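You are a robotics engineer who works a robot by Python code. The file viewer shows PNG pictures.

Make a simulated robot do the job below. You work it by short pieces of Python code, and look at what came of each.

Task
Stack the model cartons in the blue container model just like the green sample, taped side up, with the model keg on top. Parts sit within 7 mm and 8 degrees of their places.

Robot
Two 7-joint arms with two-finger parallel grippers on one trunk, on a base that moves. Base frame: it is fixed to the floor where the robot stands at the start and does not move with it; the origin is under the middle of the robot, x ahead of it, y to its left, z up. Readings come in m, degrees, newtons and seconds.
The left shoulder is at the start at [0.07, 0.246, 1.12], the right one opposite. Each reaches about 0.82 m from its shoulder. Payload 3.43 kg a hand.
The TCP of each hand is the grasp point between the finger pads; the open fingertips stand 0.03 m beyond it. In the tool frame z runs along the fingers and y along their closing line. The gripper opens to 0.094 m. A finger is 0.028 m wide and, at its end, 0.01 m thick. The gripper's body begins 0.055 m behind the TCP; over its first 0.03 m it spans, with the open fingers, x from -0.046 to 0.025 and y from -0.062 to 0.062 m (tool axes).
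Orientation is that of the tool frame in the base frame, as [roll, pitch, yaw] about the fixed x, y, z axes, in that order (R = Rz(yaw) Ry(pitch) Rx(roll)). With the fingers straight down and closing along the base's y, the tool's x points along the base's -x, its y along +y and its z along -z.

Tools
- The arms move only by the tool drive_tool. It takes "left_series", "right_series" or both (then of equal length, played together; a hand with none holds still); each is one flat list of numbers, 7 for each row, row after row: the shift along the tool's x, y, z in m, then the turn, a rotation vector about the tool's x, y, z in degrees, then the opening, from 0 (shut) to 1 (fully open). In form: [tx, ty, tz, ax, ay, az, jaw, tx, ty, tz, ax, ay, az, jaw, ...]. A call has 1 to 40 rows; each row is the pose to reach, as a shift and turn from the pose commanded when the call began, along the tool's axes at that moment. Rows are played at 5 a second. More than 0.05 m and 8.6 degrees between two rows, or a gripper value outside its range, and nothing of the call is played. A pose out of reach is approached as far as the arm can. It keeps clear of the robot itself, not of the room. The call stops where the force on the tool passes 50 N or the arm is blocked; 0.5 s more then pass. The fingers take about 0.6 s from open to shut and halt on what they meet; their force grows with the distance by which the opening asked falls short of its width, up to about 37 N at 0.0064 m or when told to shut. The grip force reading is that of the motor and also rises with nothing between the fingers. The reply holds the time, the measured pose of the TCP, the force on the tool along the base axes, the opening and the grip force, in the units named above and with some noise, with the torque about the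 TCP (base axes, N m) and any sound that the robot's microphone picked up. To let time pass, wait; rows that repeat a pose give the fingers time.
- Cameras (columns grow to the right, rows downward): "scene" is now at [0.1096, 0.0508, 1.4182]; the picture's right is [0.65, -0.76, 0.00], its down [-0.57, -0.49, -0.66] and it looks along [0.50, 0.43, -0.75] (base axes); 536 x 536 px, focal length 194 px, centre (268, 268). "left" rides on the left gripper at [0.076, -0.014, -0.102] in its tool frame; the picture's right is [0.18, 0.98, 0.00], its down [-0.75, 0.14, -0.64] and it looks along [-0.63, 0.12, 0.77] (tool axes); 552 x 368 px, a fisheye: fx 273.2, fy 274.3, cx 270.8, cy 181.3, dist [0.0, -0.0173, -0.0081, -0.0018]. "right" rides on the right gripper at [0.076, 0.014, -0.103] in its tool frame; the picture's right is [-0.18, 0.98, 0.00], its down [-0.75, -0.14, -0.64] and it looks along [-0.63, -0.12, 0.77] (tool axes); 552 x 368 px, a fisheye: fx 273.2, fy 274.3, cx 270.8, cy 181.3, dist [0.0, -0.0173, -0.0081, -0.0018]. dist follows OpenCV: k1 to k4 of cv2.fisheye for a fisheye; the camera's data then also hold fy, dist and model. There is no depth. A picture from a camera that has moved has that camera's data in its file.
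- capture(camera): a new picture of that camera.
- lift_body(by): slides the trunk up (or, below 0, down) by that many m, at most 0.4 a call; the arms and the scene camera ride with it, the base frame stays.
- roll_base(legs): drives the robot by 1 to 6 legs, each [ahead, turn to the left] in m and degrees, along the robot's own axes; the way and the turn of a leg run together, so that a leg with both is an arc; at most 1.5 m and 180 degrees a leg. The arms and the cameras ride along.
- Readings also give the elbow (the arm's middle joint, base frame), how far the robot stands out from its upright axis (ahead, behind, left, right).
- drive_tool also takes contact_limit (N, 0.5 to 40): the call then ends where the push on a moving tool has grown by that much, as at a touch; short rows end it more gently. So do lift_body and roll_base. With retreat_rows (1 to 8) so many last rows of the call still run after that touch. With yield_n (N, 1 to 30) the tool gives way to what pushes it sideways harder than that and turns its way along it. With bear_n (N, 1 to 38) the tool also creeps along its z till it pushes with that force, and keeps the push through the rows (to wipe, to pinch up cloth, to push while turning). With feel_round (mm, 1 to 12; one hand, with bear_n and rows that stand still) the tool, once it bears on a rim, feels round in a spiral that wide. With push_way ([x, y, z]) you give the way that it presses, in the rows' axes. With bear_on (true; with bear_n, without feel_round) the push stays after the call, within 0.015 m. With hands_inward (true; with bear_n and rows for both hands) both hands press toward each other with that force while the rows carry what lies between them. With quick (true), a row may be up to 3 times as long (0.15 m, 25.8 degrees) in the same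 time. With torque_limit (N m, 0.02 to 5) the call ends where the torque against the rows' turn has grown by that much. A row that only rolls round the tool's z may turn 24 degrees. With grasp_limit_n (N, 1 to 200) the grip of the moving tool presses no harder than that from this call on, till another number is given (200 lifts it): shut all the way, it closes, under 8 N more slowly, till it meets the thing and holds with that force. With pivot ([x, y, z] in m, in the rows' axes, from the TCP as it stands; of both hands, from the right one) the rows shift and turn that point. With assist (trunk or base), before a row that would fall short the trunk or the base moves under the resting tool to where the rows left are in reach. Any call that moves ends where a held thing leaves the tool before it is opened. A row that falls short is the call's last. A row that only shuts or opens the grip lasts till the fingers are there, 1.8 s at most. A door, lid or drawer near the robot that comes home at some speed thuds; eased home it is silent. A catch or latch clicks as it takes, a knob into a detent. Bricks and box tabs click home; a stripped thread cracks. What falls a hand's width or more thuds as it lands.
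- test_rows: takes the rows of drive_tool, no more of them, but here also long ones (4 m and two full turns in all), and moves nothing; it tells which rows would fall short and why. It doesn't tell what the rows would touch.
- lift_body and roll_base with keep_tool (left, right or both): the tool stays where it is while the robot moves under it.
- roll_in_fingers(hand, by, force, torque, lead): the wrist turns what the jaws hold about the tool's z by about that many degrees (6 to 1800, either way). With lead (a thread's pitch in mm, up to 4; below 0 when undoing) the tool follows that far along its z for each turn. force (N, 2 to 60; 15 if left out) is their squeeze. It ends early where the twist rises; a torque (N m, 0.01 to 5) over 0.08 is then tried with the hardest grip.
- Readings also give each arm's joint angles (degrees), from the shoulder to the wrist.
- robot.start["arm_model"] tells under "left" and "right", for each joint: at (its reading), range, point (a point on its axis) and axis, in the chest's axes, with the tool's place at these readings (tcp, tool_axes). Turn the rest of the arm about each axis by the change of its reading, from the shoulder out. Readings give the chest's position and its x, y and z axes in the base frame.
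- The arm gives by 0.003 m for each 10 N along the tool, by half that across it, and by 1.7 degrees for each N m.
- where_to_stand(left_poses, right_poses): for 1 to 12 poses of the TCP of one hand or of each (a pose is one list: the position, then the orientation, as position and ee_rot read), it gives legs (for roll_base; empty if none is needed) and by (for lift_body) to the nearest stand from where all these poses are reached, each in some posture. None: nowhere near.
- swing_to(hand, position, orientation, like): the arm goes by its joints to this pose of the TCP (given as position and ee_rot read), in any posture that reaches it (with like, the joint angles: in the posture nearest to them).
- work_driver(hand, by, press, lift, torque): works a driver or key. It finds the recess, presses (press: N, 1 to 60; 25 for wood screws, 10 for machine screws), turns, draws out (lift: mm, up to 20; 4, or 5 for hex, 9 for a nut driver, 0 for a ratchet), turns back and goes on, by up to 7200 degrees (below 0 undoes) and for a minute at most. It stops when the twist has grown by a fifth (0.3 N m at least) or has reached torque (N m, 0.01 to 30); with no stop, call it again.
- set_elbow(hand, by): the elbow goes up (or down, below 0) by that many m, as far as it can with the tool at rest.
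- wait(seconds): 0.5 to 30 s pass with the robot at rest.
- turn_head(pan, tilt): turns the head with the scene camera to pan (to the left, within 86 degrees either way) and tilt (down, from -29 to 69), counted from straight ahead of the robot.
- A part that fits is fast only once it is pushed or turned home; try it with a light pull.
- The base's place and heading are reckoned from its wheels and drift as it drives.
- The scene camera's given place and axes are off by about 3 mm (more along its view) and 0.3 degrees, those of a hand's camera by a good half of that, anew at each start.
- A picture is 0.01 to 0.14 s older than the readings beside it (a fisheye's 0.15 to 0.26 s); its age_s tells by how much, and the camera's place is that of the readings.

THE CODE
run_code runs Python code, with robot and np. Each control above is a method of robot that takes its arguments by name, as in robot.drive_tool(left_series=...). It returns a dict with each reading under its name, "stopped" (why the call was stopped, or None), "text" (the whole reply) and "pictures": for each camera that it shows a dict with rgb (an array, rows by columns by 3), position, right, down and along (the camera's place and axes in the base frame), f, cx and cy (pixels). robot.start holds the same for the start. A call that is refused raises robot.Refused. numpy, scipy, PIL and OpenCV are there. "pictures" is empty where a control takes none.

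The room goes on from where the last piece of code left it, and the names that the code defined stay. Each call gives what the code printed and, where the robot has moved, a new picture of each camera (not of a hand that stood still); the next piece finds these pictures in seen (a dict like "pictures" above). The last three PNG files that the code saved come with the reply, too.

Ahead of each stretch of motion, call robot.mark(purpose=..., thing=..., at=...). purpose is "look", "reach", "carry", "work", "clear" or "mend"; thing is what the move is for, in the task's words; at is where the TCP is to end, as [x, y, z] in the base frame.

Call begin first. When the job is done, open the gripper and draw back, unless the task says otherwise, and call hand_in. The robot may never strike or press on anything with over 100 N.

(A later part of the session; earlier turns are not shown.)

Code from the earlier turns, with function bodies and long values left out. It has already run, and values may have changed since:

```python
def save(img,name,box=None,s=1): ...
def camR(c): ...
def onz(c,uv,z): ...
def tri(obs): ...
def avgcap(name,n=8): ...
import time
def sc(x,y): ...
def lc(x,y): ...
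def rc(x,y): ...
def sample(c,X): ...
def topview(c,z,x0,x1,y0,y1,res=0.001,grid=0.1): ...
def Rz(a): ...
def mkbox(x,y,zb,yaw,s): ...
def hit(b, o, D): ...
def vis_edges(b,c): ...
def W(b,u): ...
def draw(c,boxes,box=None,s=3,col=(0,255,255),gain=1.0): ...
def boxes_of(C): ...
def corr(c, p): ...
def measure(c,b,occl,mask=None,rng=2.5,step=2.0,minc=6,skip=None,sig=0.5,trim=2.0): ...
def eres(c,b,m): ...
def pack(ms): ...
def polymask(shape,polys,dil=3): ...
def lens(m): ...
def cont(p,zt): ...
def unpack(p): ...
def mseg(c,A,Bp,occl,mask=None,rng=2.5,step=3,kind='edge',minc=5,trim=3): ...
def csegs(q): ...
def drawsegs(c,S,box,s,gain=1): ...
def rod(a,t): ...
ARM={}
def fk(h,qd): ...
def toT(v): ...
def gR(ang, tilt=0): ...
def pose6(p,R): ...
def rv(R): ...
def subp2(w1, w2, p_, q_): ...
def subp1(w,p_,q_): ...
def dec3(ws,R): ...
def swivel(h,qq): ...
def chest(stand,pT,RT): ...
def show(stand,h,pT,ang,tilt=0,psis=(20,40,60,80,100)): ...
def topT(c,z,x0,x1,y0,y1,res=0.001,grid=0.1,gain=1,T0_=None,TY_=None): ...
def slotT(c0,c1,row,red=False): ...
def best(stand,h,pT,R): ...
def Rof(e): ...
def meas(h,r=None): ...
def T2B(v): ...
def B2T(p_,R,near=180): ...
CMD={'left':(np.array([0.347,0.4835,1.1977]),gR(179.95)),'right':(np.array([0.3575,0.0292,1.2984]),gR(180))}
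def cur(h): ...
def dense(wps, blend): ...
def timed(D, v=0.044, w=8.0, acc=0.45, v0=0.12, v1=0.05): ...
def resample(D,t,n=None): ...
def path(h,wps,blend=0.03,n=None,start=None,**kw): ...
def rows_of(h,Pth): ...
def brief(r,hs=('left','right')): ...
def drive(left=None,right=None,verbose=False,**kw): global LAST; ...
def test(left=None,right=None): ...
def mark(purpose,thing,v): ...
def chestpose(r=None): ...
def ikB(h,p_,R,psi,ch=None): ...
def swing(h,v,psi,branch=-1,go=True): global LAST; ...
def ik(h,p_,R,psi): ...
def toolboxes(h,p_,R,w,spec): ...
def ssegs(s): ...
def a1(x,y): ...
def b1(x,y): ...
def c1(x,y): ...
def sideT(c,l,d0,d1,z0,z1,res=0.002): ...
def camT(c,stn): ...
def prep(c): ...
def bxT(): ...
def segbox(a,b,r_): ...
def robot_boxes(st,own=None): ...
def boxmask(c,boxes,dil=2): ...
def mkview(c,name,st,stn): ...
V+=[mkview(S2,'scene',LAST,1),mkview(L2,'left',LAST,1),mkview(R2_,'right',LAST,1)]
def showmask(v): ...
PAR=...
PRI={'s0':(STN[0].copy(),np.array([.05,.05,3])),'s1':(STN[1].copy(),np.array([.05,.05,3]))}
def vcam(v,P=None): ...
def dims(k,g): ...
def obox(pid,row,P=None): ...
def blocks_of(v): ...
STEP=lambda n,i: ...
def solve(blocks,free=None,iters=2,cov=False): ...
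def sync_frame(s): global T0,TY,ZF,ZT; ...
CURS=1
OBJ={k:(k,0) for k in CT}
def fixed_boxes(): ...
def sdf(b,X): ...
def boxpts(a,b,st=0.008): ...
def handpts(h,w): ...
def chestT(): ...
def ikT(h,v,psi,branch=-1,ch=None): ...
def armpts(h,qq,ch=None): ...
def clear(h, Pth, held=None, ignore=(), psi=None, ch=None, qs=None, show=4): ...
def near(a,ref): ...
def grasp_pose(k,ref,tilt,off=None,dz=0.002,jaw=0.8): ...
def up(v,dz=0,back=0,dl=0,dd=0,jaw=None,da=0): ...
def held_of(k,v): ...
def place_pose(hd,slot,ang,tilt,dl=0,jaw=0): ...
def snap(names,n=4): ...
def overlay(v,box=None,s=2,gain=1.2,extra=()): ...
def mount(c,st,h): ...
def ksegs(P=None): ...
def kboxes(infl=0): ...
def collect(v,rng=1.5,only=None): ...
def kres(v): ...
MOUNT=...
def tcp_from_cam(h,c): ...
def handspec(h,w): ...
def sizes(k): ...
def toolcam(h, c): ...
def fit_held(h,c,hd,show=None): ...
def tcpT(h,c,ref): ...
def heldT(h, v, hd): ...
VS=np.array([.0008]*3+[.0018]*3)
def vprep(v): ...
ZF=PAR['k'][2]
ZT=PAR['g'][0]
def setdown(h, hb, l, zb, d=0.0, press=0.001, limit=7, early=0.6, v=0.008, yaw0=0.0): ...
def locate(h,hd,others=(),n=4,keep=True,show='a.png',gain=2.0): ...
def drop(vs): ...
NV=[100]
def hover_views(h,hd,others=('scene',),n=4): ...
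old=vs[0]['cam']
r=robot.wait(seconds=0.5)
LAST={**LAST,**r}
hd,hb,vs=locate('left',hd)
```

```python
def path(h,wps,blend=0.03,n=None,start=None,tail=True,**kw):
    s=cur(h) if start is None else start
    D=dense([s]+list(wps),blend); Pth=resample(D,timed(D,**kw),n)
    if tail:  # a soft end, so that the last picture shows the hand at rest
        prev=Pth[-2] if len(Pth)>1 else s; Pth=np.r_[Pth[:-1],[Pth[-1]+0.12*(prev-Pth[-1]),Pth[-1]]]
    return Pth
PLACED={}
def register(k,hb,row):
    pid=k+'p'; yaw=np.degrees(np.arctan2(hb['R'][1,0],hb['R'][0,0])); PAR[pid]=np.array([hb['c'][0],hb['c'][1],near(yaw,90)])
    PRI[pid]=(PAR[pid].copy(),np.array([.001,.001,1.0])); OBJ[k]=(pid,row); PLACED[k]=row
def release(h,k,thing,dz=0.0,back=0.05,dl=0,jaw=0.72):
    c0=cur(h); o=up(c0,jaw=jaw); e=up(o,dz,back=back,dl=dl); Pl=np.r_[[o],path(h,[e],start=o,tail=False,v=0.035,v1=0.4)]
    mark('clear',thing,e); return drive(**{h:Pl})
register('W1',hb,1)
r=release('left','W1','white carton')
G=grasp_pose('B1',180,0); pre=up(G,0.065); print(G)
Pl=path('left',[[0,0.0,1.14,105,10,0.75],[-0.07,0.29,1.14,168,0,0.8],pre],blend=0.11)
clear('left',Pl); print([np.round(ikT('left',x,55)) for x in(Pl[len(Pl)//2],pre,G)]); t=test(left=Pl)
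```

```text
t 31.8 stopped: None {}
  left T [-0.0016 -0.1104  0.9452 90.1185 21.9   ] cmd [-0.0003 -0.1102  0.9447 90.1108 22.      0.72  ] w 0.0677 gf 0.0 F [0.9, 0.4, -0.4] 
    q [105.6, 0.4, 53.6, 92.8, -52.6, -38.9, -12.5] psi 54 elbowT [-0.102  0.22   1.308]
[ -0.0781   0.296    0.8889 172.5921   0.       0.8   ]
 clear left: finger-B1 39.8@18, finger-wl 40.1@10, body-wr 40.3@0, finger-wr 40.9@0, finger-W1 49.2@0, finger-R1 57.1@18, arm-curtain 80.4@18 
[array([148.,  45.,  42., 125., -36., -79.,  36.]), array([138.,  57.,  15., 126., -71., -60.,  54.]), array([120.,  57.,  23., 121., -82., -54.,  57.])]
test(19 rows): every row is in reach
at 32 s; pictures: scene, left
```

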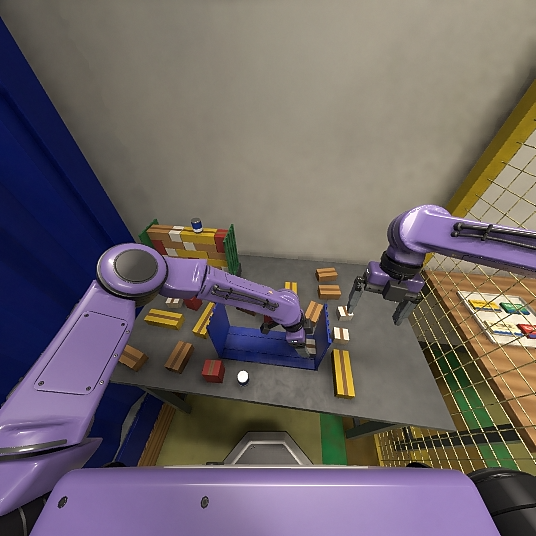

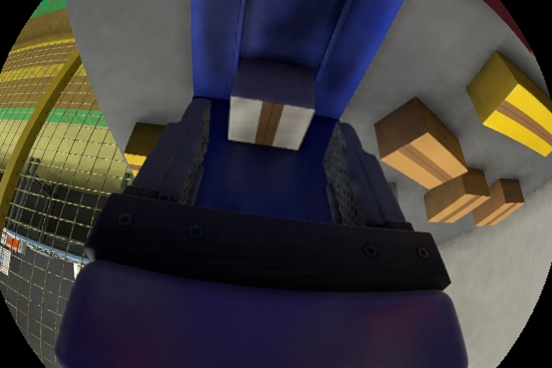

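```python
def track(h,q0,Pth,ch=None,Wt=np.ones(7),sub=3,start=None):
    c_,Rc_=ch or chestT(); qq=np.array(q0,float); out=[]; prev=Pth[0] if start is None else start
    for v in Pth:
        for s_ in range(1,sub+1):
            u=prev+(v-prev)*s_/sub; pt_=Rc_.T@(u[:3]-c_); Rt=Rc_.T@gR(u[3],u[4])
            for it in range(3):
                p_,R,pts,axs=fk(h,qq); J=np.r_[np.cross(axs,p_-pts).T,axs.T]; e=np.r_[pt_-p_,rv(Rt@R.T)]
                Jw=J/Wt; qq=qq+np.degrees((Jw.T@np.linalg.solve(Jw@Jw.T+1e-6*np.eye(6),e))/Wt)
        out.append(qq.copy()); prev=v
    return np.array(out)
s0=np.array([-0.064,0.222,1.269,86.7,0,1]); g0=np.array([-0.1039,-0.0321,0.889,6.2,22,0]); pre0=up(g0,back=0.07)
p1=path('left',[[-0.06,0.03,1.15,30,14,0.85],pre0],blend=0.1,start=s0)
print(np.round(track('left',[160.2,51.2,47.8,115.9,-11.6,-111.8,-14.4],p1,start=s0)[-1],1),'real [96.1, 10.8, 64.9, 97.5, -39.6, -82.4, -81.3]')
p2=path('left',[up(g0,0.045,da=5),[-0.02,-0.085,0.945,86,22,0],[0,-.1236,.9129,90,22,0]],blend=0.035,start=g0)
print(np.round(track('left',[88.7,8.6,60.6,96.6,-49.6,-74.8,-81.9],p2,start=g0)[-1],1),'real [100.5, -3.4, 52.4, 87.1, -54.0, -37.9, -13.7]')
qs=track('left',LAST['left_joint angles'],Pl,start=cur('left')); print(np.round(qs[::3]),[round(swivel('left',x)) for x in qs[::3]])
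mark('reach','brown carton',G)
r=drive(left=Pl); print(np.round(qs[-1],1))
```

```text
[ 96.2  10.6  64.6  97.1 -39.5 -82.3 -81.8] real [96.1, 10.8, 64.9, 97.5, -39.6, -82.4, -81.3]
[100.8  -3.4  51.9  87.6 -54.5 -36.8 -13.3] real [100.5, -3.4, 52.4, 87.1, -54.0, -37.9, -13.7]
[[108.   2.  54.  95. -52. -40. -11.]
 [125.  12.  56. 105. -40. -53.  -2.]
 [143.  24.  48. 116. -30. -65.  12.]
 [158.  36.  32. 125. -30. -69.  26.]
 [167.  43.  10. 129. -37. -67.  36.]
 [149.  42.   5. 128. -58. -47.  43.]
 [143.  41.   6. 126. -64. -43.  45.]] [53, 47, 43, 43, 44, 39, 37]
t 36.1 stopped: None {}
  left T [ -0.0783   0.2948   0.9542 172.4187   0.1   ] cmd [ -0.0781   0.296    0.9539 172.5921   0.       0.8   ] w 0.0744 gf 0.1 F [0.2, -0.3, -0.7] 
    q [142.4, 42.1, 6.6, 126.6, -64.8, -44.2, 46.7] psi 39 elbowT [-0.253  0.416  1.403]
[142.6  40.7   5.7 126.4 -63.8 -42.5  45.5]
at 36 s; pictures: scene, left
```

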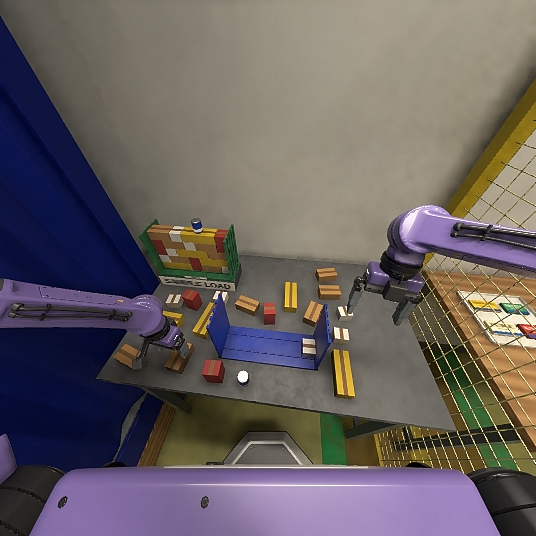

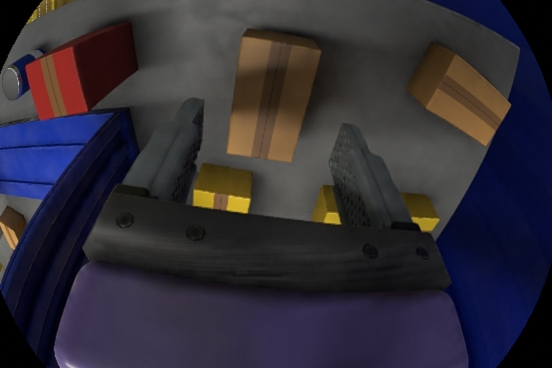

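```python
def clear(h,Pth,held=None,ignore=(),q0=None,start=None,ch=None,show=6,quiet=False):
    sc_={k:obox(*o) for k,o in OBJ.items() if k not in ignore and not(held and k==held[0])}; sc_.update({k:b for k,b in fixed_boxes().items() if k not in ignore})
    s0=cur(h) if start is None else start; Pth=np.r_[[s0],np.array(Pth)]
    Pd=resample(Pth,np.arange(len(Pth)),2*len(Pth)-2); qs=track(h,LAST[h+'_joint angles'] if q0 is None else q0,Pd,ch,sub=1,start=s0); res={}
    o='left' if h=='right' else 'right'; po=cur(o); Xo,ro=armpts(o,LAST[o+'_joint angles'],ch); Bo=po[:3]+handpts(o,0.08)[1][::7]@gR(po[3],po[4]).T
    Xo=np.vstack([Xo,Bo,po[:3]]); ro=np.r_[ro,np.zeros(len(Bo)),0.05]
    for i,(v,qq) in enumerate(zip(Pd,qs)):
        R=gR(v[3],v[4]); F,Bd=handpts(h,max(v[5]*0.094,0.053 if held else 0)); parts=[('finger',v[:3]+F@R.T,0),('body',v[:3]+Bd@R.T,0)]
        if held: s_=sizes(held[0])/2; parts.append(('held',v[:3]+(held[1]+boxpts(-s_,s_)@held[2].T)@R.T,0))
        parts.append(('arm',)+armpts(h,qq,ch))
        for pn,X,rad in parts:
            for k,b in sc_.items():
                if pn!='arm' and sdf(b,v[:3])>0.22: continue
                if pn=='held' and k=='table': continue
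                d=(sdf(b,X)-rad).min()
                if d<res.get((pn,k),(9,))[0]: res[pn,k]=(d,(i+1)/2)
            Xs=X if pn=='arm' else X[::9]; d=(np.linalg.norm(Xs[:,None]-Xo[None],axis=2)-ro[None]-np.reshape(rad,(-1,1))).min()
            if d<res.get((pn,'OTHER'),(9,))[0]: res[pn,'OTHER']=(d,(i+1)/2)
    o=sorted(res.items(),key=lambda x:x[1][0]-(0.02 if x[0][0]=='arm' else 0)-(0.03 if x[0][1]=='OTHER' else 0))
    mg=np.minimum(qs-ARM[h]['rng'][:,0],ARM[h]['rng'][:,1]-qs).min(0)
    if not quiet:
        print(' clear %s (%d rows):'%(h,len(Pth)-1),', '.join('%s-%s %.1f@%.0f'%(a,b,d*1000,i) for (a,b),(d,i) in o[:show]))
        print('   joint margins',np.round(mg).astype(int),'end q',np.round(qs[-1]).astype(int),'psi %.0f'%swivel(h,qs[-1]))
    return qs[-1],o,mg
def snap(names,n=4,settled=True,fit=True):
    out=[]
    for nm in names:
        c=prep(avgcap(nm,n)); v=mkview(c,nm,dict(LAST),CURS); NV[0]+=1; v['id']='v%d'%NV[0]; v['objs']=dict(OBJ); V.append(v); out.append(v)
        vprep(v)
        if nm!='scene' and settled:
            pc,Rc_=CMD[nm]; R0_=camR(c); dlt=np.r_[R0_.T@(pc+Rc_@MOUNT[nm][0]-c['position']),rv(R0_.T@Rc_@MOUNT[nm][1])]
            LOG.append((nm,dlt)); PRI[v['id']]=(dlt*0.6,VS*0.8); PAR[v['id']]=dlt*0.6
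        if fit:
            for rg in((4,2.5,2) if nm!='scene' else (1.5,)): collect(v,rg); solve(blocks_of(v),[v['id']],2)
    return out
LOG=[]
def vprep(v):
    if v['id'] not in PAR: PAR[v['id']]=np.zeros(6); PRI[v['id']]=(np.zeros(6),VS if v['name']!='scene' else VS*[1,1,1,.5,.5,.5])
def bundle(iters=2,show=()):
    global ZT,ZF
    t=time.time(); n,md,sd=solve([b for v in V for b in blocks_of(v)],iters=iters); sync_frame('s%d'%CURS); ZF=PAR['k'][2]; ZT=PAR['g'][0]
    print('bundle',n,'%.3f'%md,PAR['g'],PAR['k'],'%.0fs'%(time.time()-t))
    for k in show: print(' ',k,PAR[k])
vs=snap(['left','scene']); print(LOG[-1],PAR[vs[0]['id']])
bundle(show=['s1','cleft','B1','W1p',vs[0]['id']])
save(overlay(vs[0],(0,0,552,260),2.3,1.5),'a.png')
```

```text
('left', array([ 0.0004,  0.0006, -0.0001,  0.0008,  0.002 , -0.0015])) [0.0015 0.0003 0.0001 0.0007 0.0007 0.0054]
bundle 6920 0.126 [0.8477 0.0425 0.0876 0.1327 0.0495 0.0387 0.0787] [0.3179 0.1184 0.8599 1.0639 0.0562 0.1195 0.0033 0.0039] 4s
  s1 [ 0.489   0.3681 18.9332]
  cleft [ 0.0008  0.0012  0.0019  0.0009 -0.0041 -0.0023]
  B1 [-0.0779  0.2957 -7.53  ]
  W1p [-0.0006 -0.1371 90.2978]
  v102 [ 0.0007  0.0004 -0.0002  0.0005  0.0014  0.0033]
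at 36 s; pictures: a.png
```

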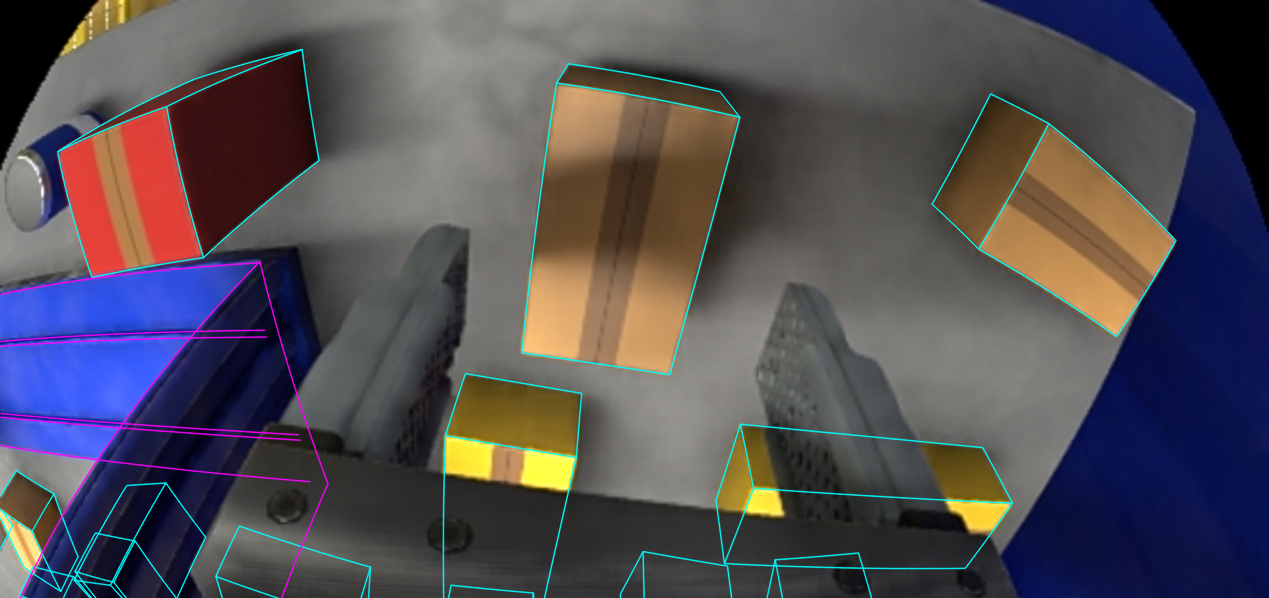

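```python
HT=0.0393
def grip(h,k,G,thing,pre_path=None):
    Pl=path(h,[G],v=0.03,tail=False) if pre_path is None else pre_path
    Pl=np.r_[Pl,[up(G,jaw=0)]]; mark('reach',thing,G); r=drive(**{h:Pl},grasp_limit_n=18)
    hd=held_of(k,G); hd=fit_held(h,avgcap(h,3),hd); del OBJ[k]; return hd
G=grasp_pose('B1',180,0)
hd=grip('left','B1',G,'brown carton')
Q=place_pose(hd,(4,6,1),90,0,dl=-0.0015); Hv=up(Q,0.013,dl=0.004); print(Q)
Pl=path('left',[up(G,0.25,jaw=0,da=-10,dl=-0.015),[0,0.0,1.14,92,0,0],up(Hv,0.05,dl=0.012),Hv],blend=[0.1,0.11,0.03])
clear('left',Pl,hd); t=test(left=Pl)
```

```text
t 38.6 stopped: None {}
  left T [ -0.0776   0.2949   0.8897 172.3668  -0.    ] cmd [ -0.0779   0.2957   0.889  172.47     0.       0.    ] w 0.0537 gf 13.8 F [-0.3, -0.3, 0.5] 
    q [128.4, 38.0, 8.5, 121.2, -75.9, -34.6, 52.0] psi 34 elbowT [-0.208  0.408  1.369]
 held B1 shift mm [-0.8  0.2  0.4] rot deg [ 0.28 -0.05 -0.11] n 111 res 0.2
[-0.0002 -0.0682  0.9016 90.      0.      0.    ]
 clear left (22 rows): held-W1 7.0@22, held-railb 9.4@22, held-railf 9.6@22, held-floor 13.1@22, finger-table 18.9@0, finger-railf 20.8@22
   joint margins [  3  14  91  13  89  89 121] end q [108  -9  47  87 -48 -56  -3] psi 44
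test(22 rows): every row is in reach
at 39 s; pictures: scene, left
```

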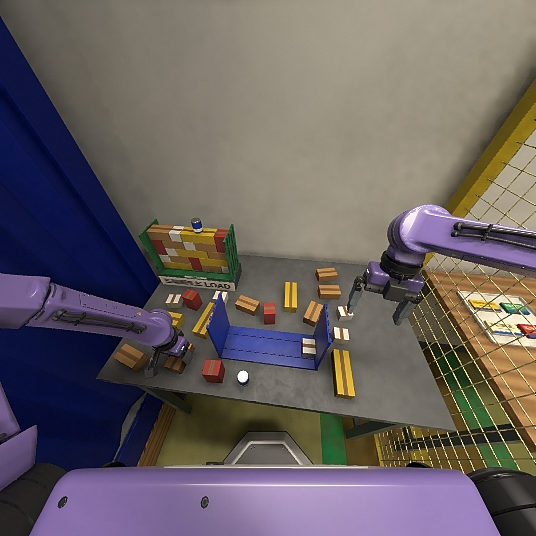

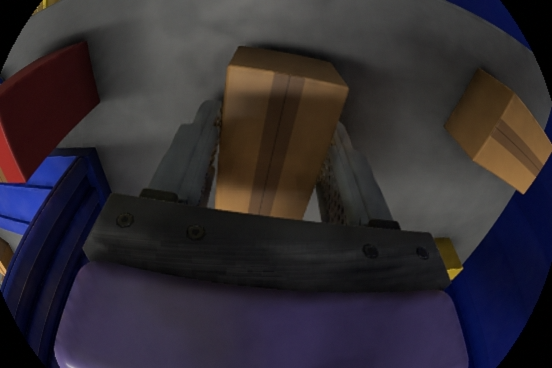

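```python
def locate(h,hd,others=('scene',),show='a.png',gain=1.8,box=(60,0,500,230)):
    vs=snap((h,)+tuple(others),fit=False); v=vs[0]
    hd=fit_held(h,v['cam'],hd)
    for rg in(4,2.5,2):
        hb=heldT(h,v,hd); v['extra']=[dict(hb,s=hb['s']+0.002)]; collect(v,rg); n_,md,sd=solve(blocks_of(v),[v['id']],3)
    hb=heldT(h,v,hd); c0=cur(h); pred=c0[:3]+gR(c0[3],c0[4])@hd[1]
    for o in vs[1:]: o['extra']=v['extra']; collect(o,1.5); solve(blocks_of(o),[o['id']],2)
    yaw=np.degrees(np.arctan2(hb['R'][1,0],hb['R'][0,0]))
    print(' seen',np.round(hb['c'],4),'bottom %.4f'%(hb['c'][2]-hb['s'][2]/2),'yaw %.2f'%yaw,'up',np.round(np.degrees(hb['R'][:2,2]),2),'| by command',np.round(pred,4),'| n',n_,'res %.2f'%md,'sd',np.round(sd[v['id']][:3]*1000,1))
    if show: save(overlay(v,box,2.8,gain,[hb]),show)
    hb['pred']=pred
    return hd,hb,vs
mark('carry','brown carton',Q)
r=drive(left=Pl)
hd,hb,vs=locate('left',hd)
```

```text
t 43.3 stopped: None {}
  left T [-0.001  -0.0654  0.9158 89.6664 -0.2   ] cmd [-0.0002 -0.0642  0.9146 90.      0.      0.    ] w 0.054 gf 17.9 F [-0.3, -0.3, -0.4] 
    q [108.5, -9.8, 46.8, 87.2, -47.3, -55.9, -3.4] psi 43 elbowT [-0.107  0.17   1.32 ]
 held B1 shift mm [ 0.  -0.4 -0.1] rot deg [0.06 0.05 0.01] n 116 res 0.17
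 seen [-0.001  -0.0657  0.894 ] bottom 0.8746 yaw 89.86 up [ 0.41 -0.17] | by command [-0.0004 -0.065   0.8926] | n 479 res 0.14 sd [0.1 0.1 0.1]
at 43 s; pictures: scene, left, a.png
```

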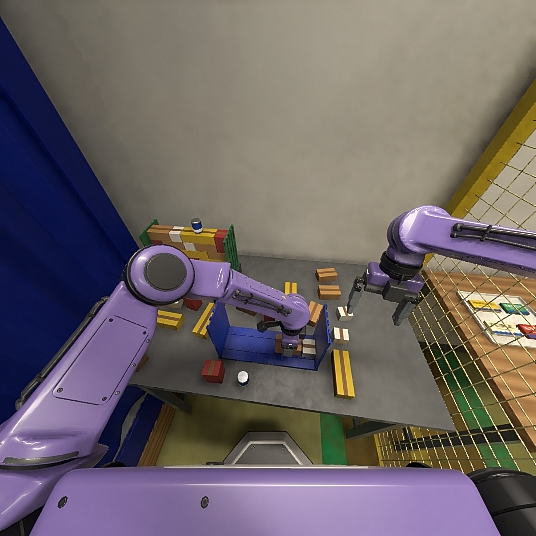

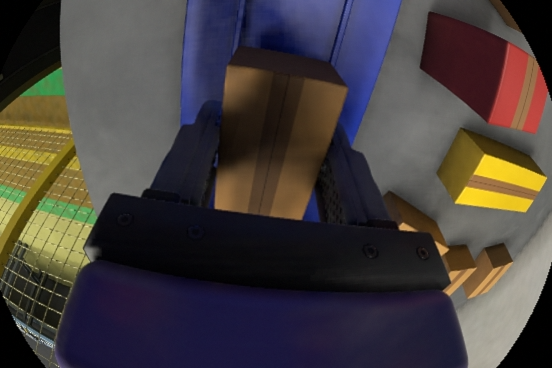

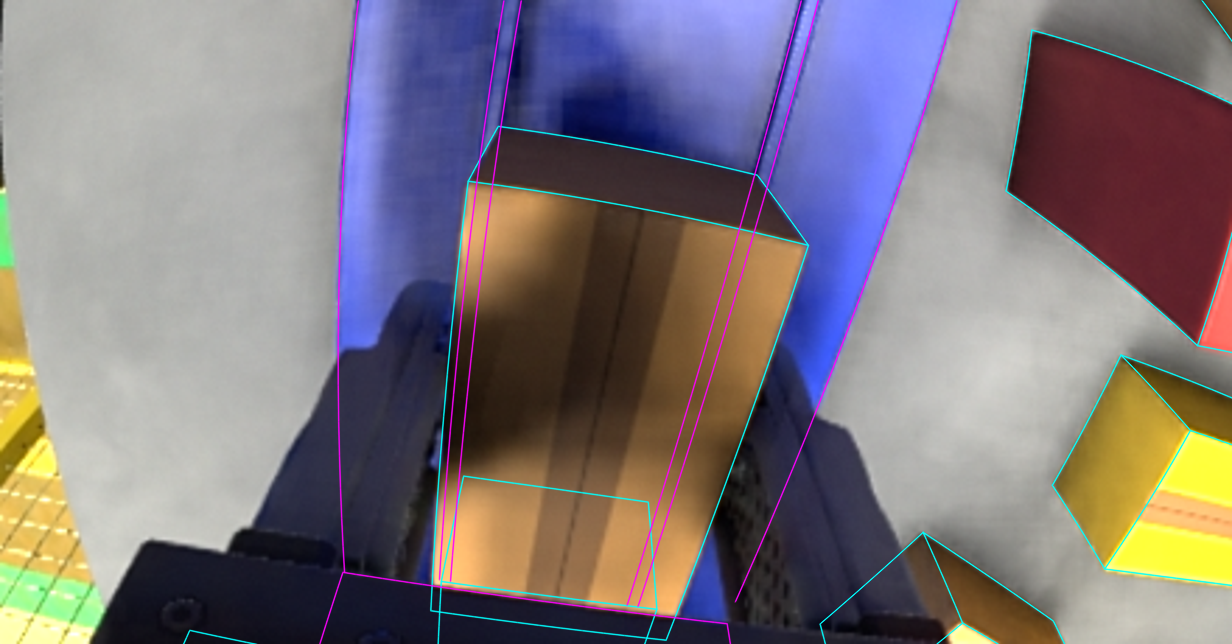

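```python
def setdown(h,hb,l,zb,d=0.0,press=0.0003,early=0.6,v=0.008,yaw0=0.0,wseen=0.8):
    c0=cur(h); yaw=np.degrees(np.arctan2(hb['R'][1,0],hb['R'][0,0])); da=near(90+yaw0,yaw)-yaw
    now=np.r_[wseen*hb['c'][:2]+(1-wseen)*hb['pred'][:2],hb['pred'][2]]
    dv=np.array([d,l,zb+hb['s'][2]/2-press])-now; q1=c0.copy(); q1[:3]+=dv; q1[3]+=da; q1[5]=0
    m=q1.copy(); m[2]=c0[2]+dv[2]*early
    print(' shift mm',np.round(dv*1000,1),'turn',round(da,2))
    return path(h,[m,q1],blend=0.003,v=v,acc=0.6),q1
Pl,Q=setdown('left',hb,-0.069,ZF); print(len(Pl))
mark('carry','brown carton',Q)
r=drive(left=Pl,contact_limit=8); print(r['left_ft_torque'])
hd,hb,vs=locate('left',hd)
save(overlay(vs[1],(200,290,370,400),7,1.2,[hb]),'b.png')
```

```text
shift mm [  0.9  -3.4 -13.7] turn 0.14
5
t 44.6 stopped: None {}
  left T [-0.0007 -0.0681  0.9023 89.6664 -0.2   ] cmd [ 0.0007 -0.0676  0.9009 90.1367  0.      0.    ] w 0.054 gf 18.0 F [0.7, 0.1, 0.2] 
    q [106.6, -11.2, 45.8, 85.3, -48.1, -54.9, -3.7] psi 43 elbowT [-0.104  0.166  1.31 ]
[-0.07, -0.04, 0.03]
 held B1 shift mm [ 0.  -0.  -0.2] rot deg [ 0.12 -0.04 -0.03] n 113 res 0.17
 seen [-0.0004 -0.069   0.8802] bottom 0.8608 yaw 89.86 up [ 0.4  -0.09] | by command [ 0.0005 -0.0684  0.8791] | n 436 res 0.16 sd [0.1 0.1 0.1]
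at 45 s; pictures: scene, left, a.png, b.png
```

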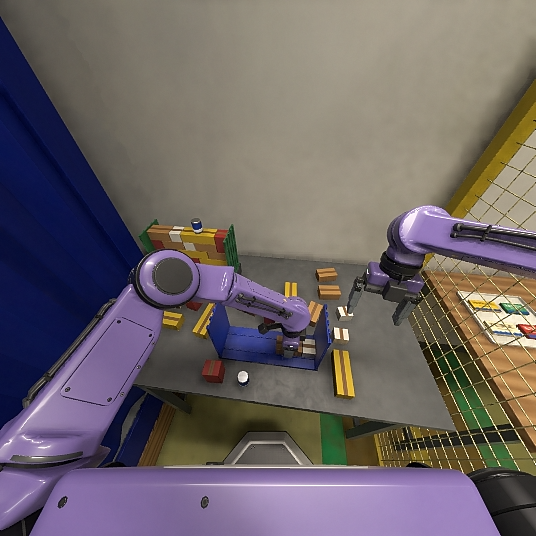

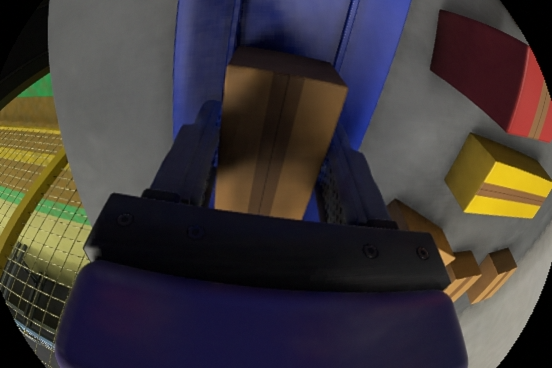

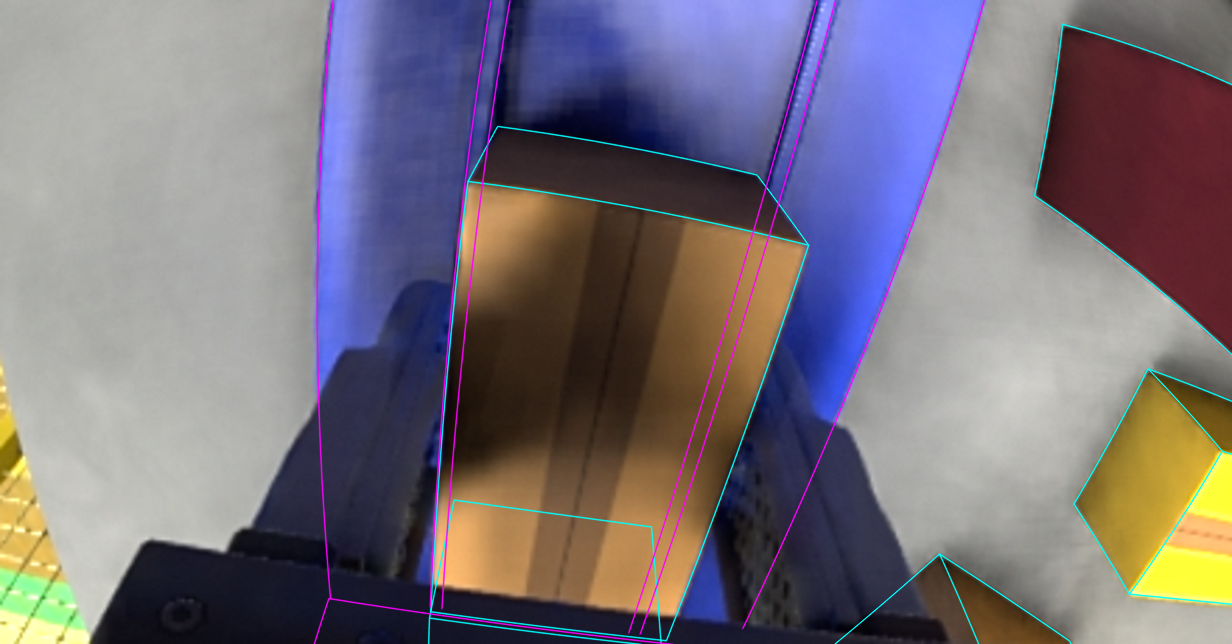

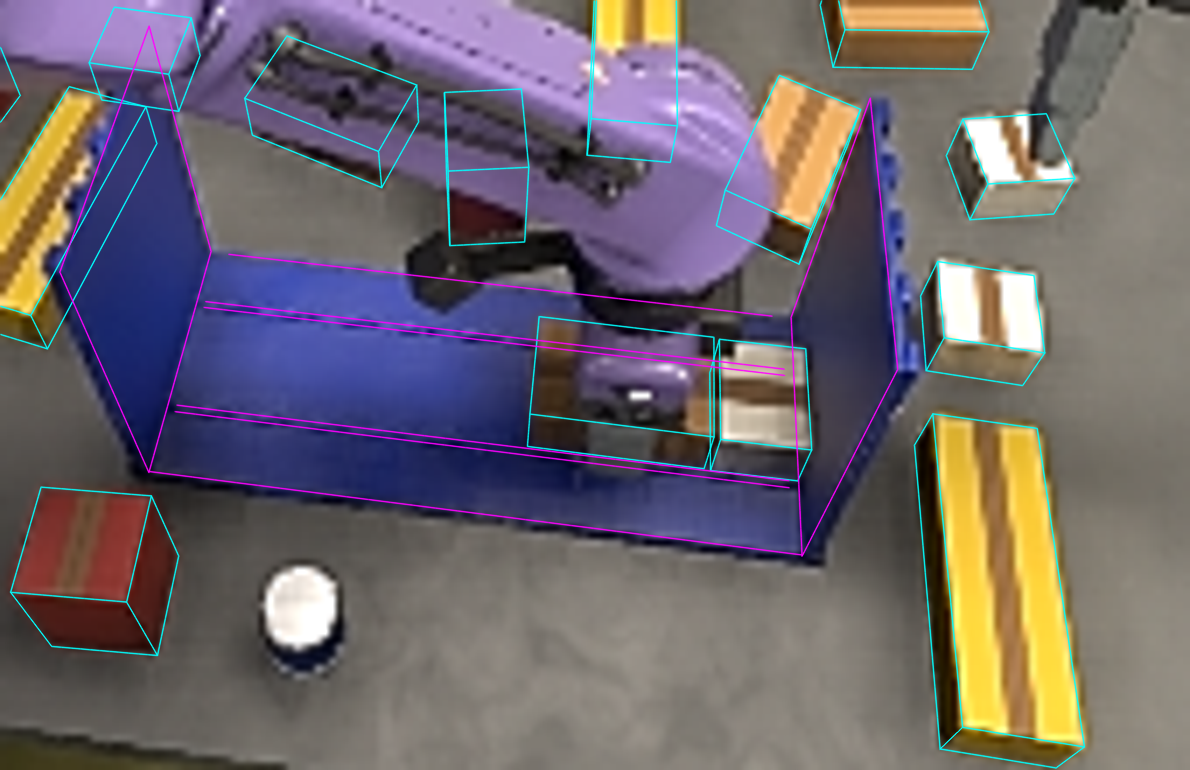

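```python
register('B1',hb,1)
r=release('left','B1','brown carton',back=0.045)
vs=snap(['left'],settled=False); bundle(show=['B1p','W1p','R2'])
G=grasp_pose('R2',90,0); print(G)
Pl=path('left',[[0.02,-0.05,1.0,92,0,0.8],up(G,0.075),G],blend=[0.04,0.04],tail=False)
clear('left',Pl); t=test(left=Pl)
```

```text
t 46.1 stopped: None {}
  left T [-0.0001 -0.0669  0.9443 90.1668  0.    ] cmd [ 0.0007 -0.0676  0.9459 90.1367  0.      0.72  ] w 0.0679 gf 0.0 F [-0.6, -0.1, -0.1] 
    q [111.9, -8.3, 49.5, 89.0, -44.8, -58.9, -2.4] psi 44 elbowT [-0.11   0.179  1.338]
bundle 8912 0.126 [0.8481 0.0425 0.0875 0.1327 0.0495 0.0388 0.0789] [0.3178 0.1184 0.8603 1.0643 0.0562 0.1193 0.0033 0.004 ] 7s
  B1p [-0.0002 -0.069  90.0387]
  W1p [-0.0007 -0.1368 90.5985]
  R2 [  0.1138   0.0124 100.2724]
[  0.1138   0.0124   0.9287 100.2724   0.       0.8   ]
 clear left (8 rows): finger-R2 11.1@7, finger-B1 24.0@0, finger-B3 28.4@8, arm-OTHER 78.4@0, finger-floor 38.7@8, arm-wr 63.1@0
   joint margins [ 54  16  95  55 120  93 159] end q [102  -2  47  68 -39 -67 -13] psi 47
test(8 rows): every row is in reach
at 46 s; pictures: scene, left
```

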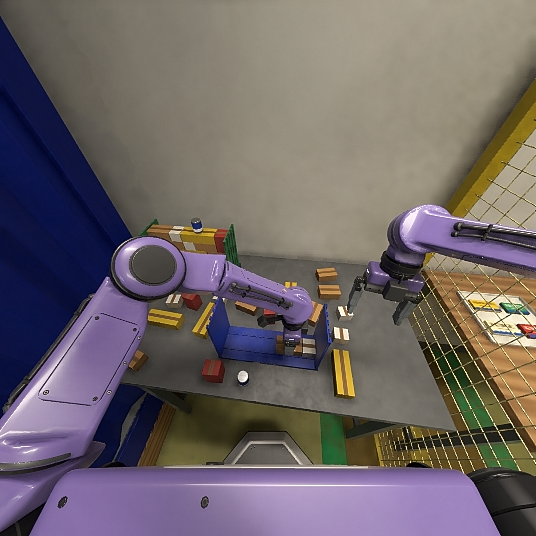

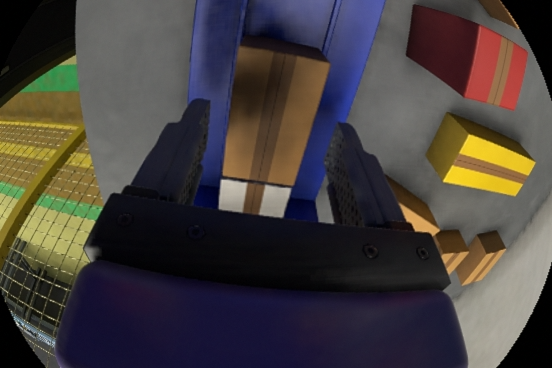

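```python
_resample=resample
def lagged(Pd,s0,al=0.45):
    out=[]; x=s0.copy()
    for v in np.r_[Pd,np.repeat(Pd[-1:],3,0)]: x=x+al*(v-x); out.append(x.copy())
    return np.array(out)
def check(h,Pl,held=None,**kw):
    s0=kw.get('start',None); s0=cur(h) if s0 is None else s0
    q1,o,mg=clear(h,Pl,held,**kw)
    Pd=resample(np.r_[[s0],Pl],np.arange(len(Pl)+1),2*len(Pl)); Lg=lagged(Pd,s0)[1::2]
    _,o2,_=clear(h,Lg,held,**{**kw,'quiet':True}); print('   with lag:',', '.join('%s-%s %.1f@%.0f'%(a,b,d*1000,i) for (a,b),(d,i) in o2[:5]))
    return q1
Pl=path('left',[[0.025,-0.045,1.01,92,0,0.8],up(G,0.09),G],blend=[0.04,0.045],tail=False)
check('left',Pl)
```

```text
clear left (9 rows): finger-R2 11.1@8, finger-B1 23.3@0, finger-B3 28.4@9, arm-OTHER 78.4@0, finger-floor 38.7@9, arm-wr 62.6@0
   joint margins [ 53  16  95  54 120  91 159] end q [102  -2  47  68 -39 -67 -13] psi 47
   with lag: finger-R2 10.2@8, finger-B1 21.3@0, arm-OTHER 78.0@0, finger-B3 29.3@10, arm-wr 60.3@0
at 46 s; pictures: none, as the robot has not moved
```

```python
hd=grip('left','R2',G,'red carton',Pl)
Q=place_pose(hd,(3,4,1),90,0,dl=0); Hv=up(Q,0.013,dl=0.004); print(Q)
Pl=path('left',[up(G,0.055,jaw=0,da=-2),up(Hv,0.032,dl=0.005),Hv],blend=[0.035,0.025],v=0.035)
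check('left',Pl,hd); t=test(left=Pl)
```

```text
t 49.4 stopped: None {}
  left T [  0.1138   0.0112   0.9304 100.2902  -0.1   ] cmd [  0.1138   0.0124   0.9287 100.2724   0.       0.    ] w 0.0542 gf 14.5 F [0.1, 0.1, -0.1] 
    q [101.9, -2.4, 46.7, 67.3, -39.1, -67.1, -13.1] psi 47 elbowT [-0.096  0.211  1.288]
 held R2 shift mm [ 0.3 -0.1  1.2] rot deg [0.12 0.02 0.15] n 146 res 0.19
[ 0.0001 -0.0003  0.942  90.      0.      0.    ]
 clear left (9 rows): held-B1 8.0@9, held-railb 9.0@9, held-railf 9.0@9, held-floor 12.8@9, held-B3 29.1@0, finger-B1 30.6@9
   joint margins [ 52  21  98  44 115  95 159] end q [116   3  47  99 -49 -56  -6] psi 44
   with lag: held-B1 8.1@10, held-railb 9.4@10, held-railf 9.6@10, held-floor 13.3@10, held-B3 29.1@0
test(9 rows): every row is in reach
at 49 s; pictures: scene, left
```

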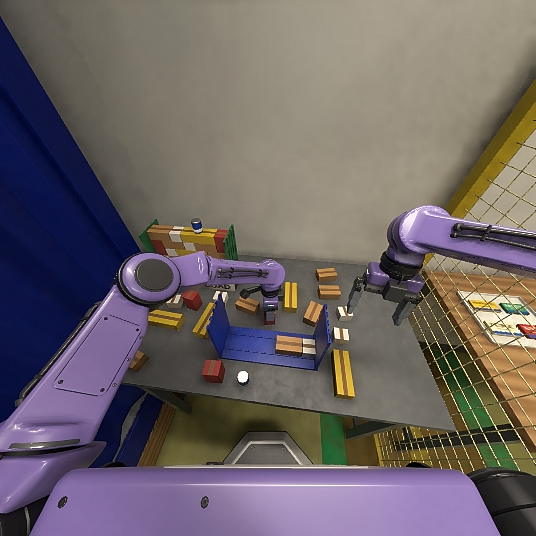

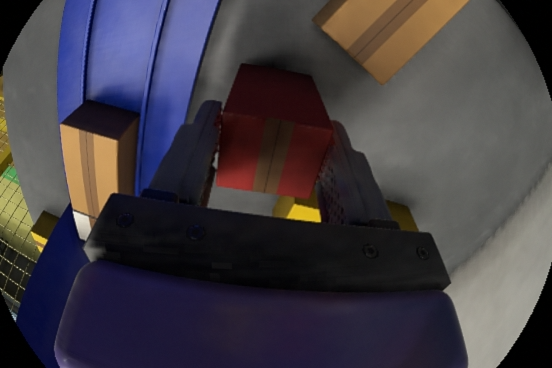

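```python
mark('carry','red carton',Q)
r=drive(left=Pl)
hd,hb,vs=locate('left',hd)
```

```text
t 51.7 stopped: None {}
  left T [-0.0008  0.0045  0.9562 89.8899  0.    ] cmd [ 0.0001  0.0037  0.955  90.      0.      0.    ] w 0.0539 gf 17.8 F [1.0, -0.1, -0.4] 
    q [116.2, 3.5, 46.7, 100.1, -48.9, -56.5, -5.7] psi 44 elbowT [-0.118  0.235  1.359]
 held R2 shift mm [ 0.  -0.2 -0. ] rot deg [-0.05 -0.06 -0.01] n 142 res 0.2
 seen [-0.0007  0.0049  0.913 ] bottom 0.8736 yaw 89.80 up [-0.   0.1] | by command [-0.0002  0.004   0.9126] | n 338 res 0.13 sd [0.2 0.2 0.2]
at 52 s; pictures: scene, left, a.png
```

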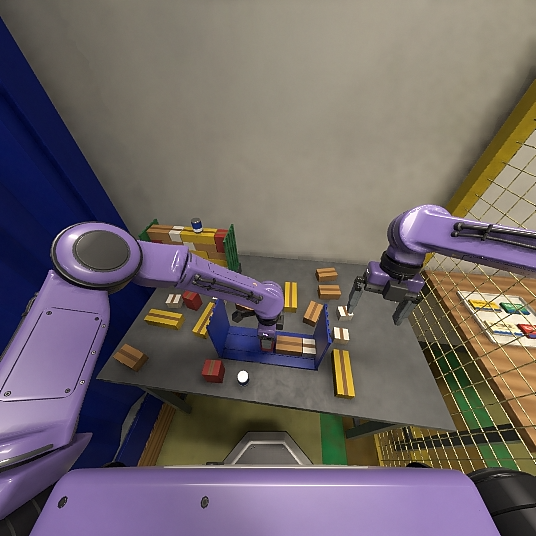

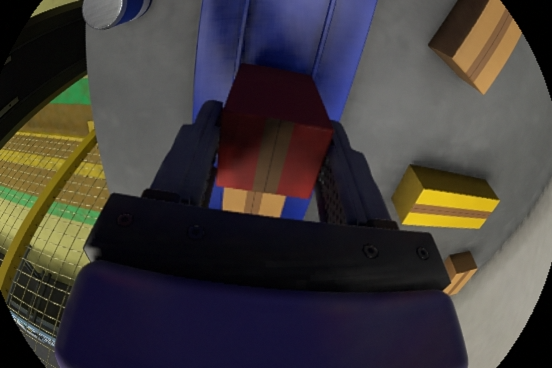

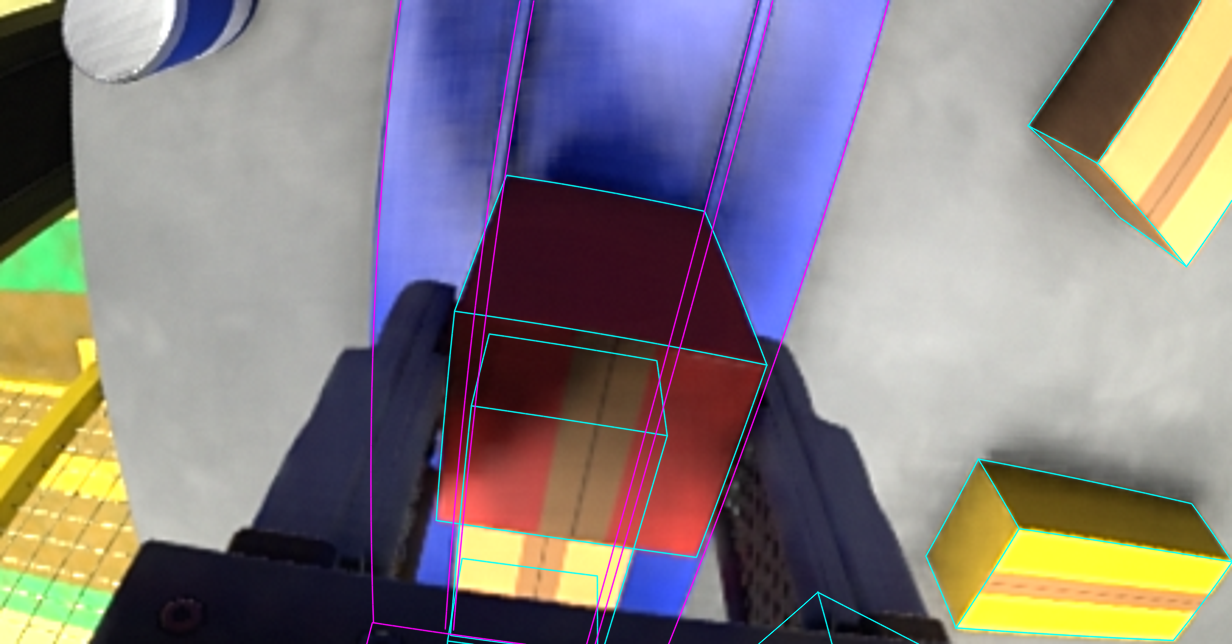

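```python
Pl,Q=setdown('left',hb,0.0,ZF,press=0.001); print(len(Pl))
mark('carry','red carton',Q)
r=drive(left=Pl,contact_limit=9); print(r['left_ft_torque'])
hd,hb,vs=locate('left',hd,others=())
```

```text
shift mm [  0.6  -4.7 -13.9] turn 0.2
5
t 53.0 stopped: None {}
  left T [-0.0006 -0.0013  0.9423 89.8899  0.    ] cmd [ 0.0006 -0.0011  0.9412 90.2028  0.      0.    ] w 0.0539 gf 18.2 F [-0.1, -0.8, -0.7] 
    q [114.5, 1.7, 45.9, 98.5, -49.8, -55.1, -5.5] psi 43 elbowT [-0.111  0.229  1.349]
[-0.01, -0.02, 0.02]
 held R2 shift mm [ 0. -0. -0.] rot deg [-0.   -0.03 -0.05] n 143 res 0.21
 seen [-0.0005 -0.0005  0.9007] bottom 0.8613 yaw 89.86 up [0.02 0.13] | by command [ 0.0004 -0.0007  0.8987] | n 337 res 0.16 sd [0.2 0.2 0.2]
at 53 s; pictures: scene, left, a.png
```

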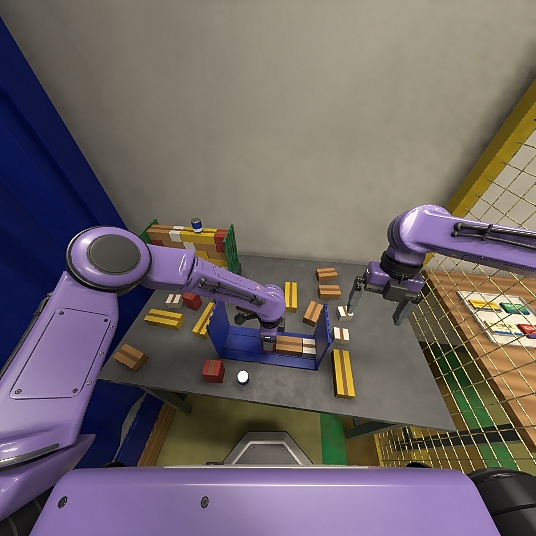

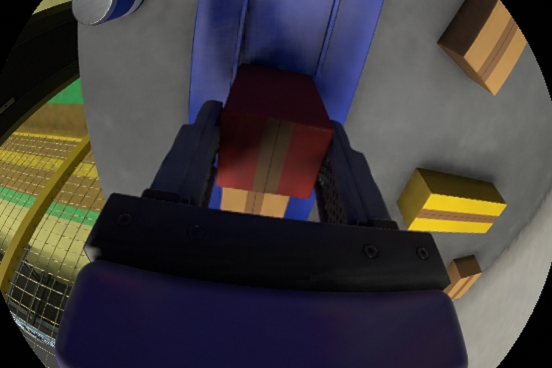

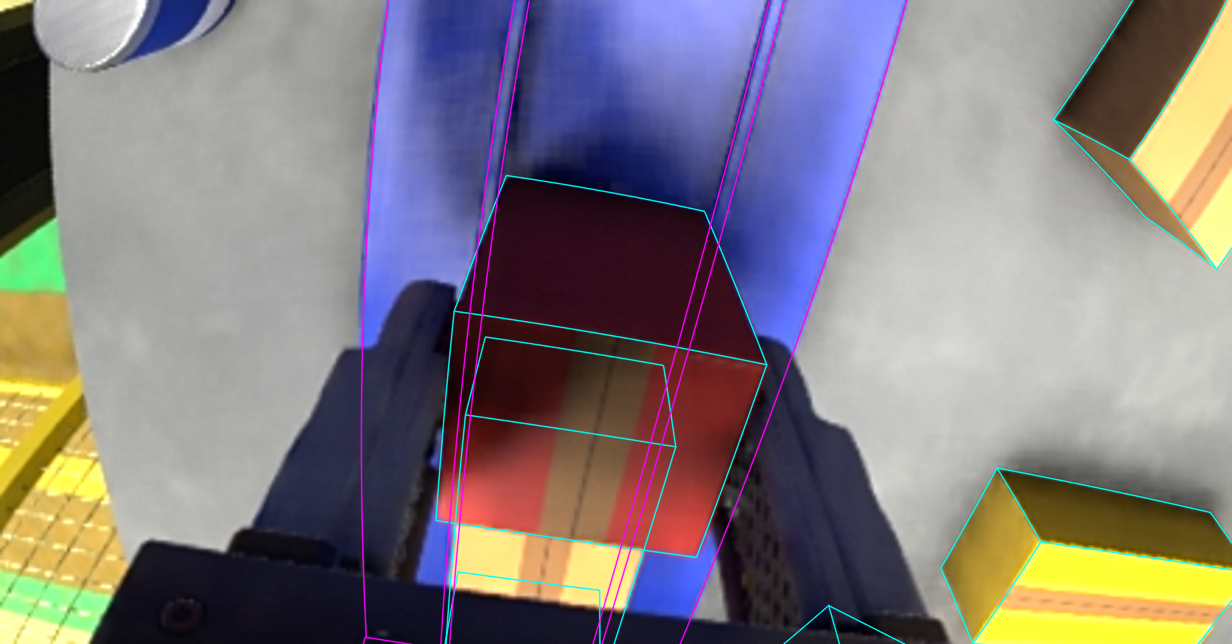

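```python
register('R2',hb,1)
r=release('left','R2','red carton',back=0.045)
vs=snap(['left','scene'],settled=False); bundle(show=['B1p','W1p','R2p','Y3'])
G=grasp_pose('Y3',180,5,jaw=0.76); print(G)
Pl=path('left',[[0.01,0.03,1.14,105,2,0.76],up(G,0.25,dl=0.02,dd=-0.01),up(G,0.07,dl=0.003),G],blend=[0.09,0.08,0.03],tail=False)
q1=check('left',Pl); t=test(left=Pl)
```

```text
t 54.7 stopped: None {}
  left T [-0.0006  0.0001  0.9871 89.7897 -0.1   ] cmd [ 0.0006 -0.0011  0.9862 90.2028  0.      0.72  ] w 0.068 gf 0.1 F [0.6, -0.3, -0.4] 
    q [119.4, 4.4, 49.0, 101.0, -45.1, -60.0, -5.6] psi 44 elbowT [-0.123  0.244  1.379]
bundle 10680 0.125 [0.848  0.0424 0.0875 0.1328 0.0495 0.0388 0.0789] [0.3178 0.1184 0.8602 1.0642 0.0561 0.1193 0.0035 0.0043] 8s
  B1p [-0.0002 -0.0691 90.0498]
  W1p [-0.0007 -0.1368 90.6883]
  R2p [-0.0001 -0.0013 89.8512]
  Y3 [ 0.0697  0.2481 -9.4681]
[  0.0684   0.2483   0.8893 170.5319   5.       0.76  ]
 clear left (19 rows): finger-Y3 8.8@18, arm-wl 29.0@19, finger-table 10.3@19, finger-wl 24.5@19, finger-R2 25.4@0, body-wl 26.2@19
   joint margins [ 22  28  95  38 117  91 139] end q [115  21  21  93 -47 -36  33] psi 30
   with lag: finger-Y3 8.8@18, arm-wl 29.2@20, finger-table 12.6@20, finger-R2 22.7@0, finger-wl 24.6@20
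test(19 rows): every row is in reach
at 55 s; pictures: scene, left
```

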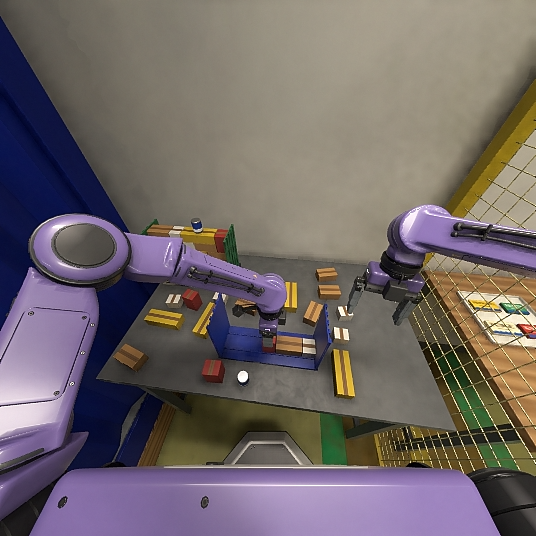

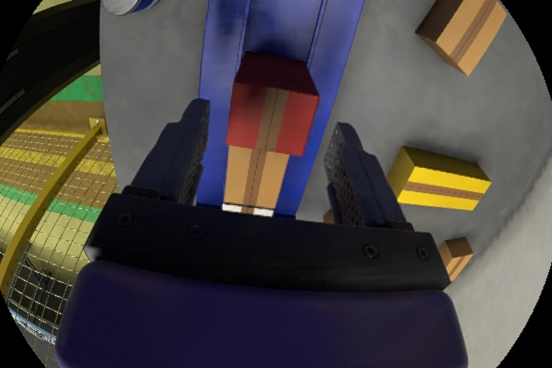

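```python
hd=grip('left','Y3',G,'yellow carton',Pl)
Q=place_pose(hd,(4,7,2),90,5,dl=-0.0007); Hv=up(Q,0.052,dl=0.003); print(Q)
Pl=path('left',[up(G,0.09,jaw=0,dl=0.004),up(G,0.255,jaw=0,da=-14,dl=0.01,dd=-0.015),[0,-0.03,1.145,91,5,0],up(Hv,0.045,dl=0.012),Hv],blend=[0.03,0.085,0.09,0.03])
q1=check('left',Pl,hd); t=test(left=Pl)
clear('left',[up(Q,0.046),Q],hd,q0=q1,start=Hv)
```

```text
t 59.8 stopped: None {}
  left T [  0.0686   0.2478   0.8914 170.1905   5.    ] cmd [  0.0684   0.2483   0.8893 170.5319   5.       0.    ] w 0.0544 gf 12.1 F [-0.9, -0.2, 0.0] 
    q [116.0, 20.8, 19.8, 93.9, -46.2, -35.3, 31.9] psi 29 elbowT [-0.142  0.331  1.341]
 held Y3 shift mm [-0.2 -0.8  0.4] rot deg [ 0.15 -0.08 -0.09] n 97 res 0.15
[ 0.0008 -0.0892  0.9411 90.      5.      0.    ]
 clear left (20 rows): held-wr 4.7@20, arm-wl 29.9@0, held-R2 12.5@20, finger-table 17.9@0, held-W4 18.8@0, arm-OTHER 72.6@20
   joint margins [ 23  17  89  37 118  91 140] end q [117  -6  53  91 -39 -58  -6] psi 43
   with lag: held-wr 5.0@21, arm-wl 29.8@0, held-R2 13.2@21, finger-table 14.7@0, held-W4 18.8@0
test(20 rows): every row is in reach
 clear left (2 rows): held-B1 0.6@2, held-W1 0.8@2, held-R2 1.7@2, held-wr 1.7@1, finger-B1 11.2@2, finger-W1 17.4@2
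   joint margins [ 53  13  94  54 121 106 165] end q [111 -10  49  87 -43 -53  -7] psi 43
at 60 s; pictures: scene, left
```

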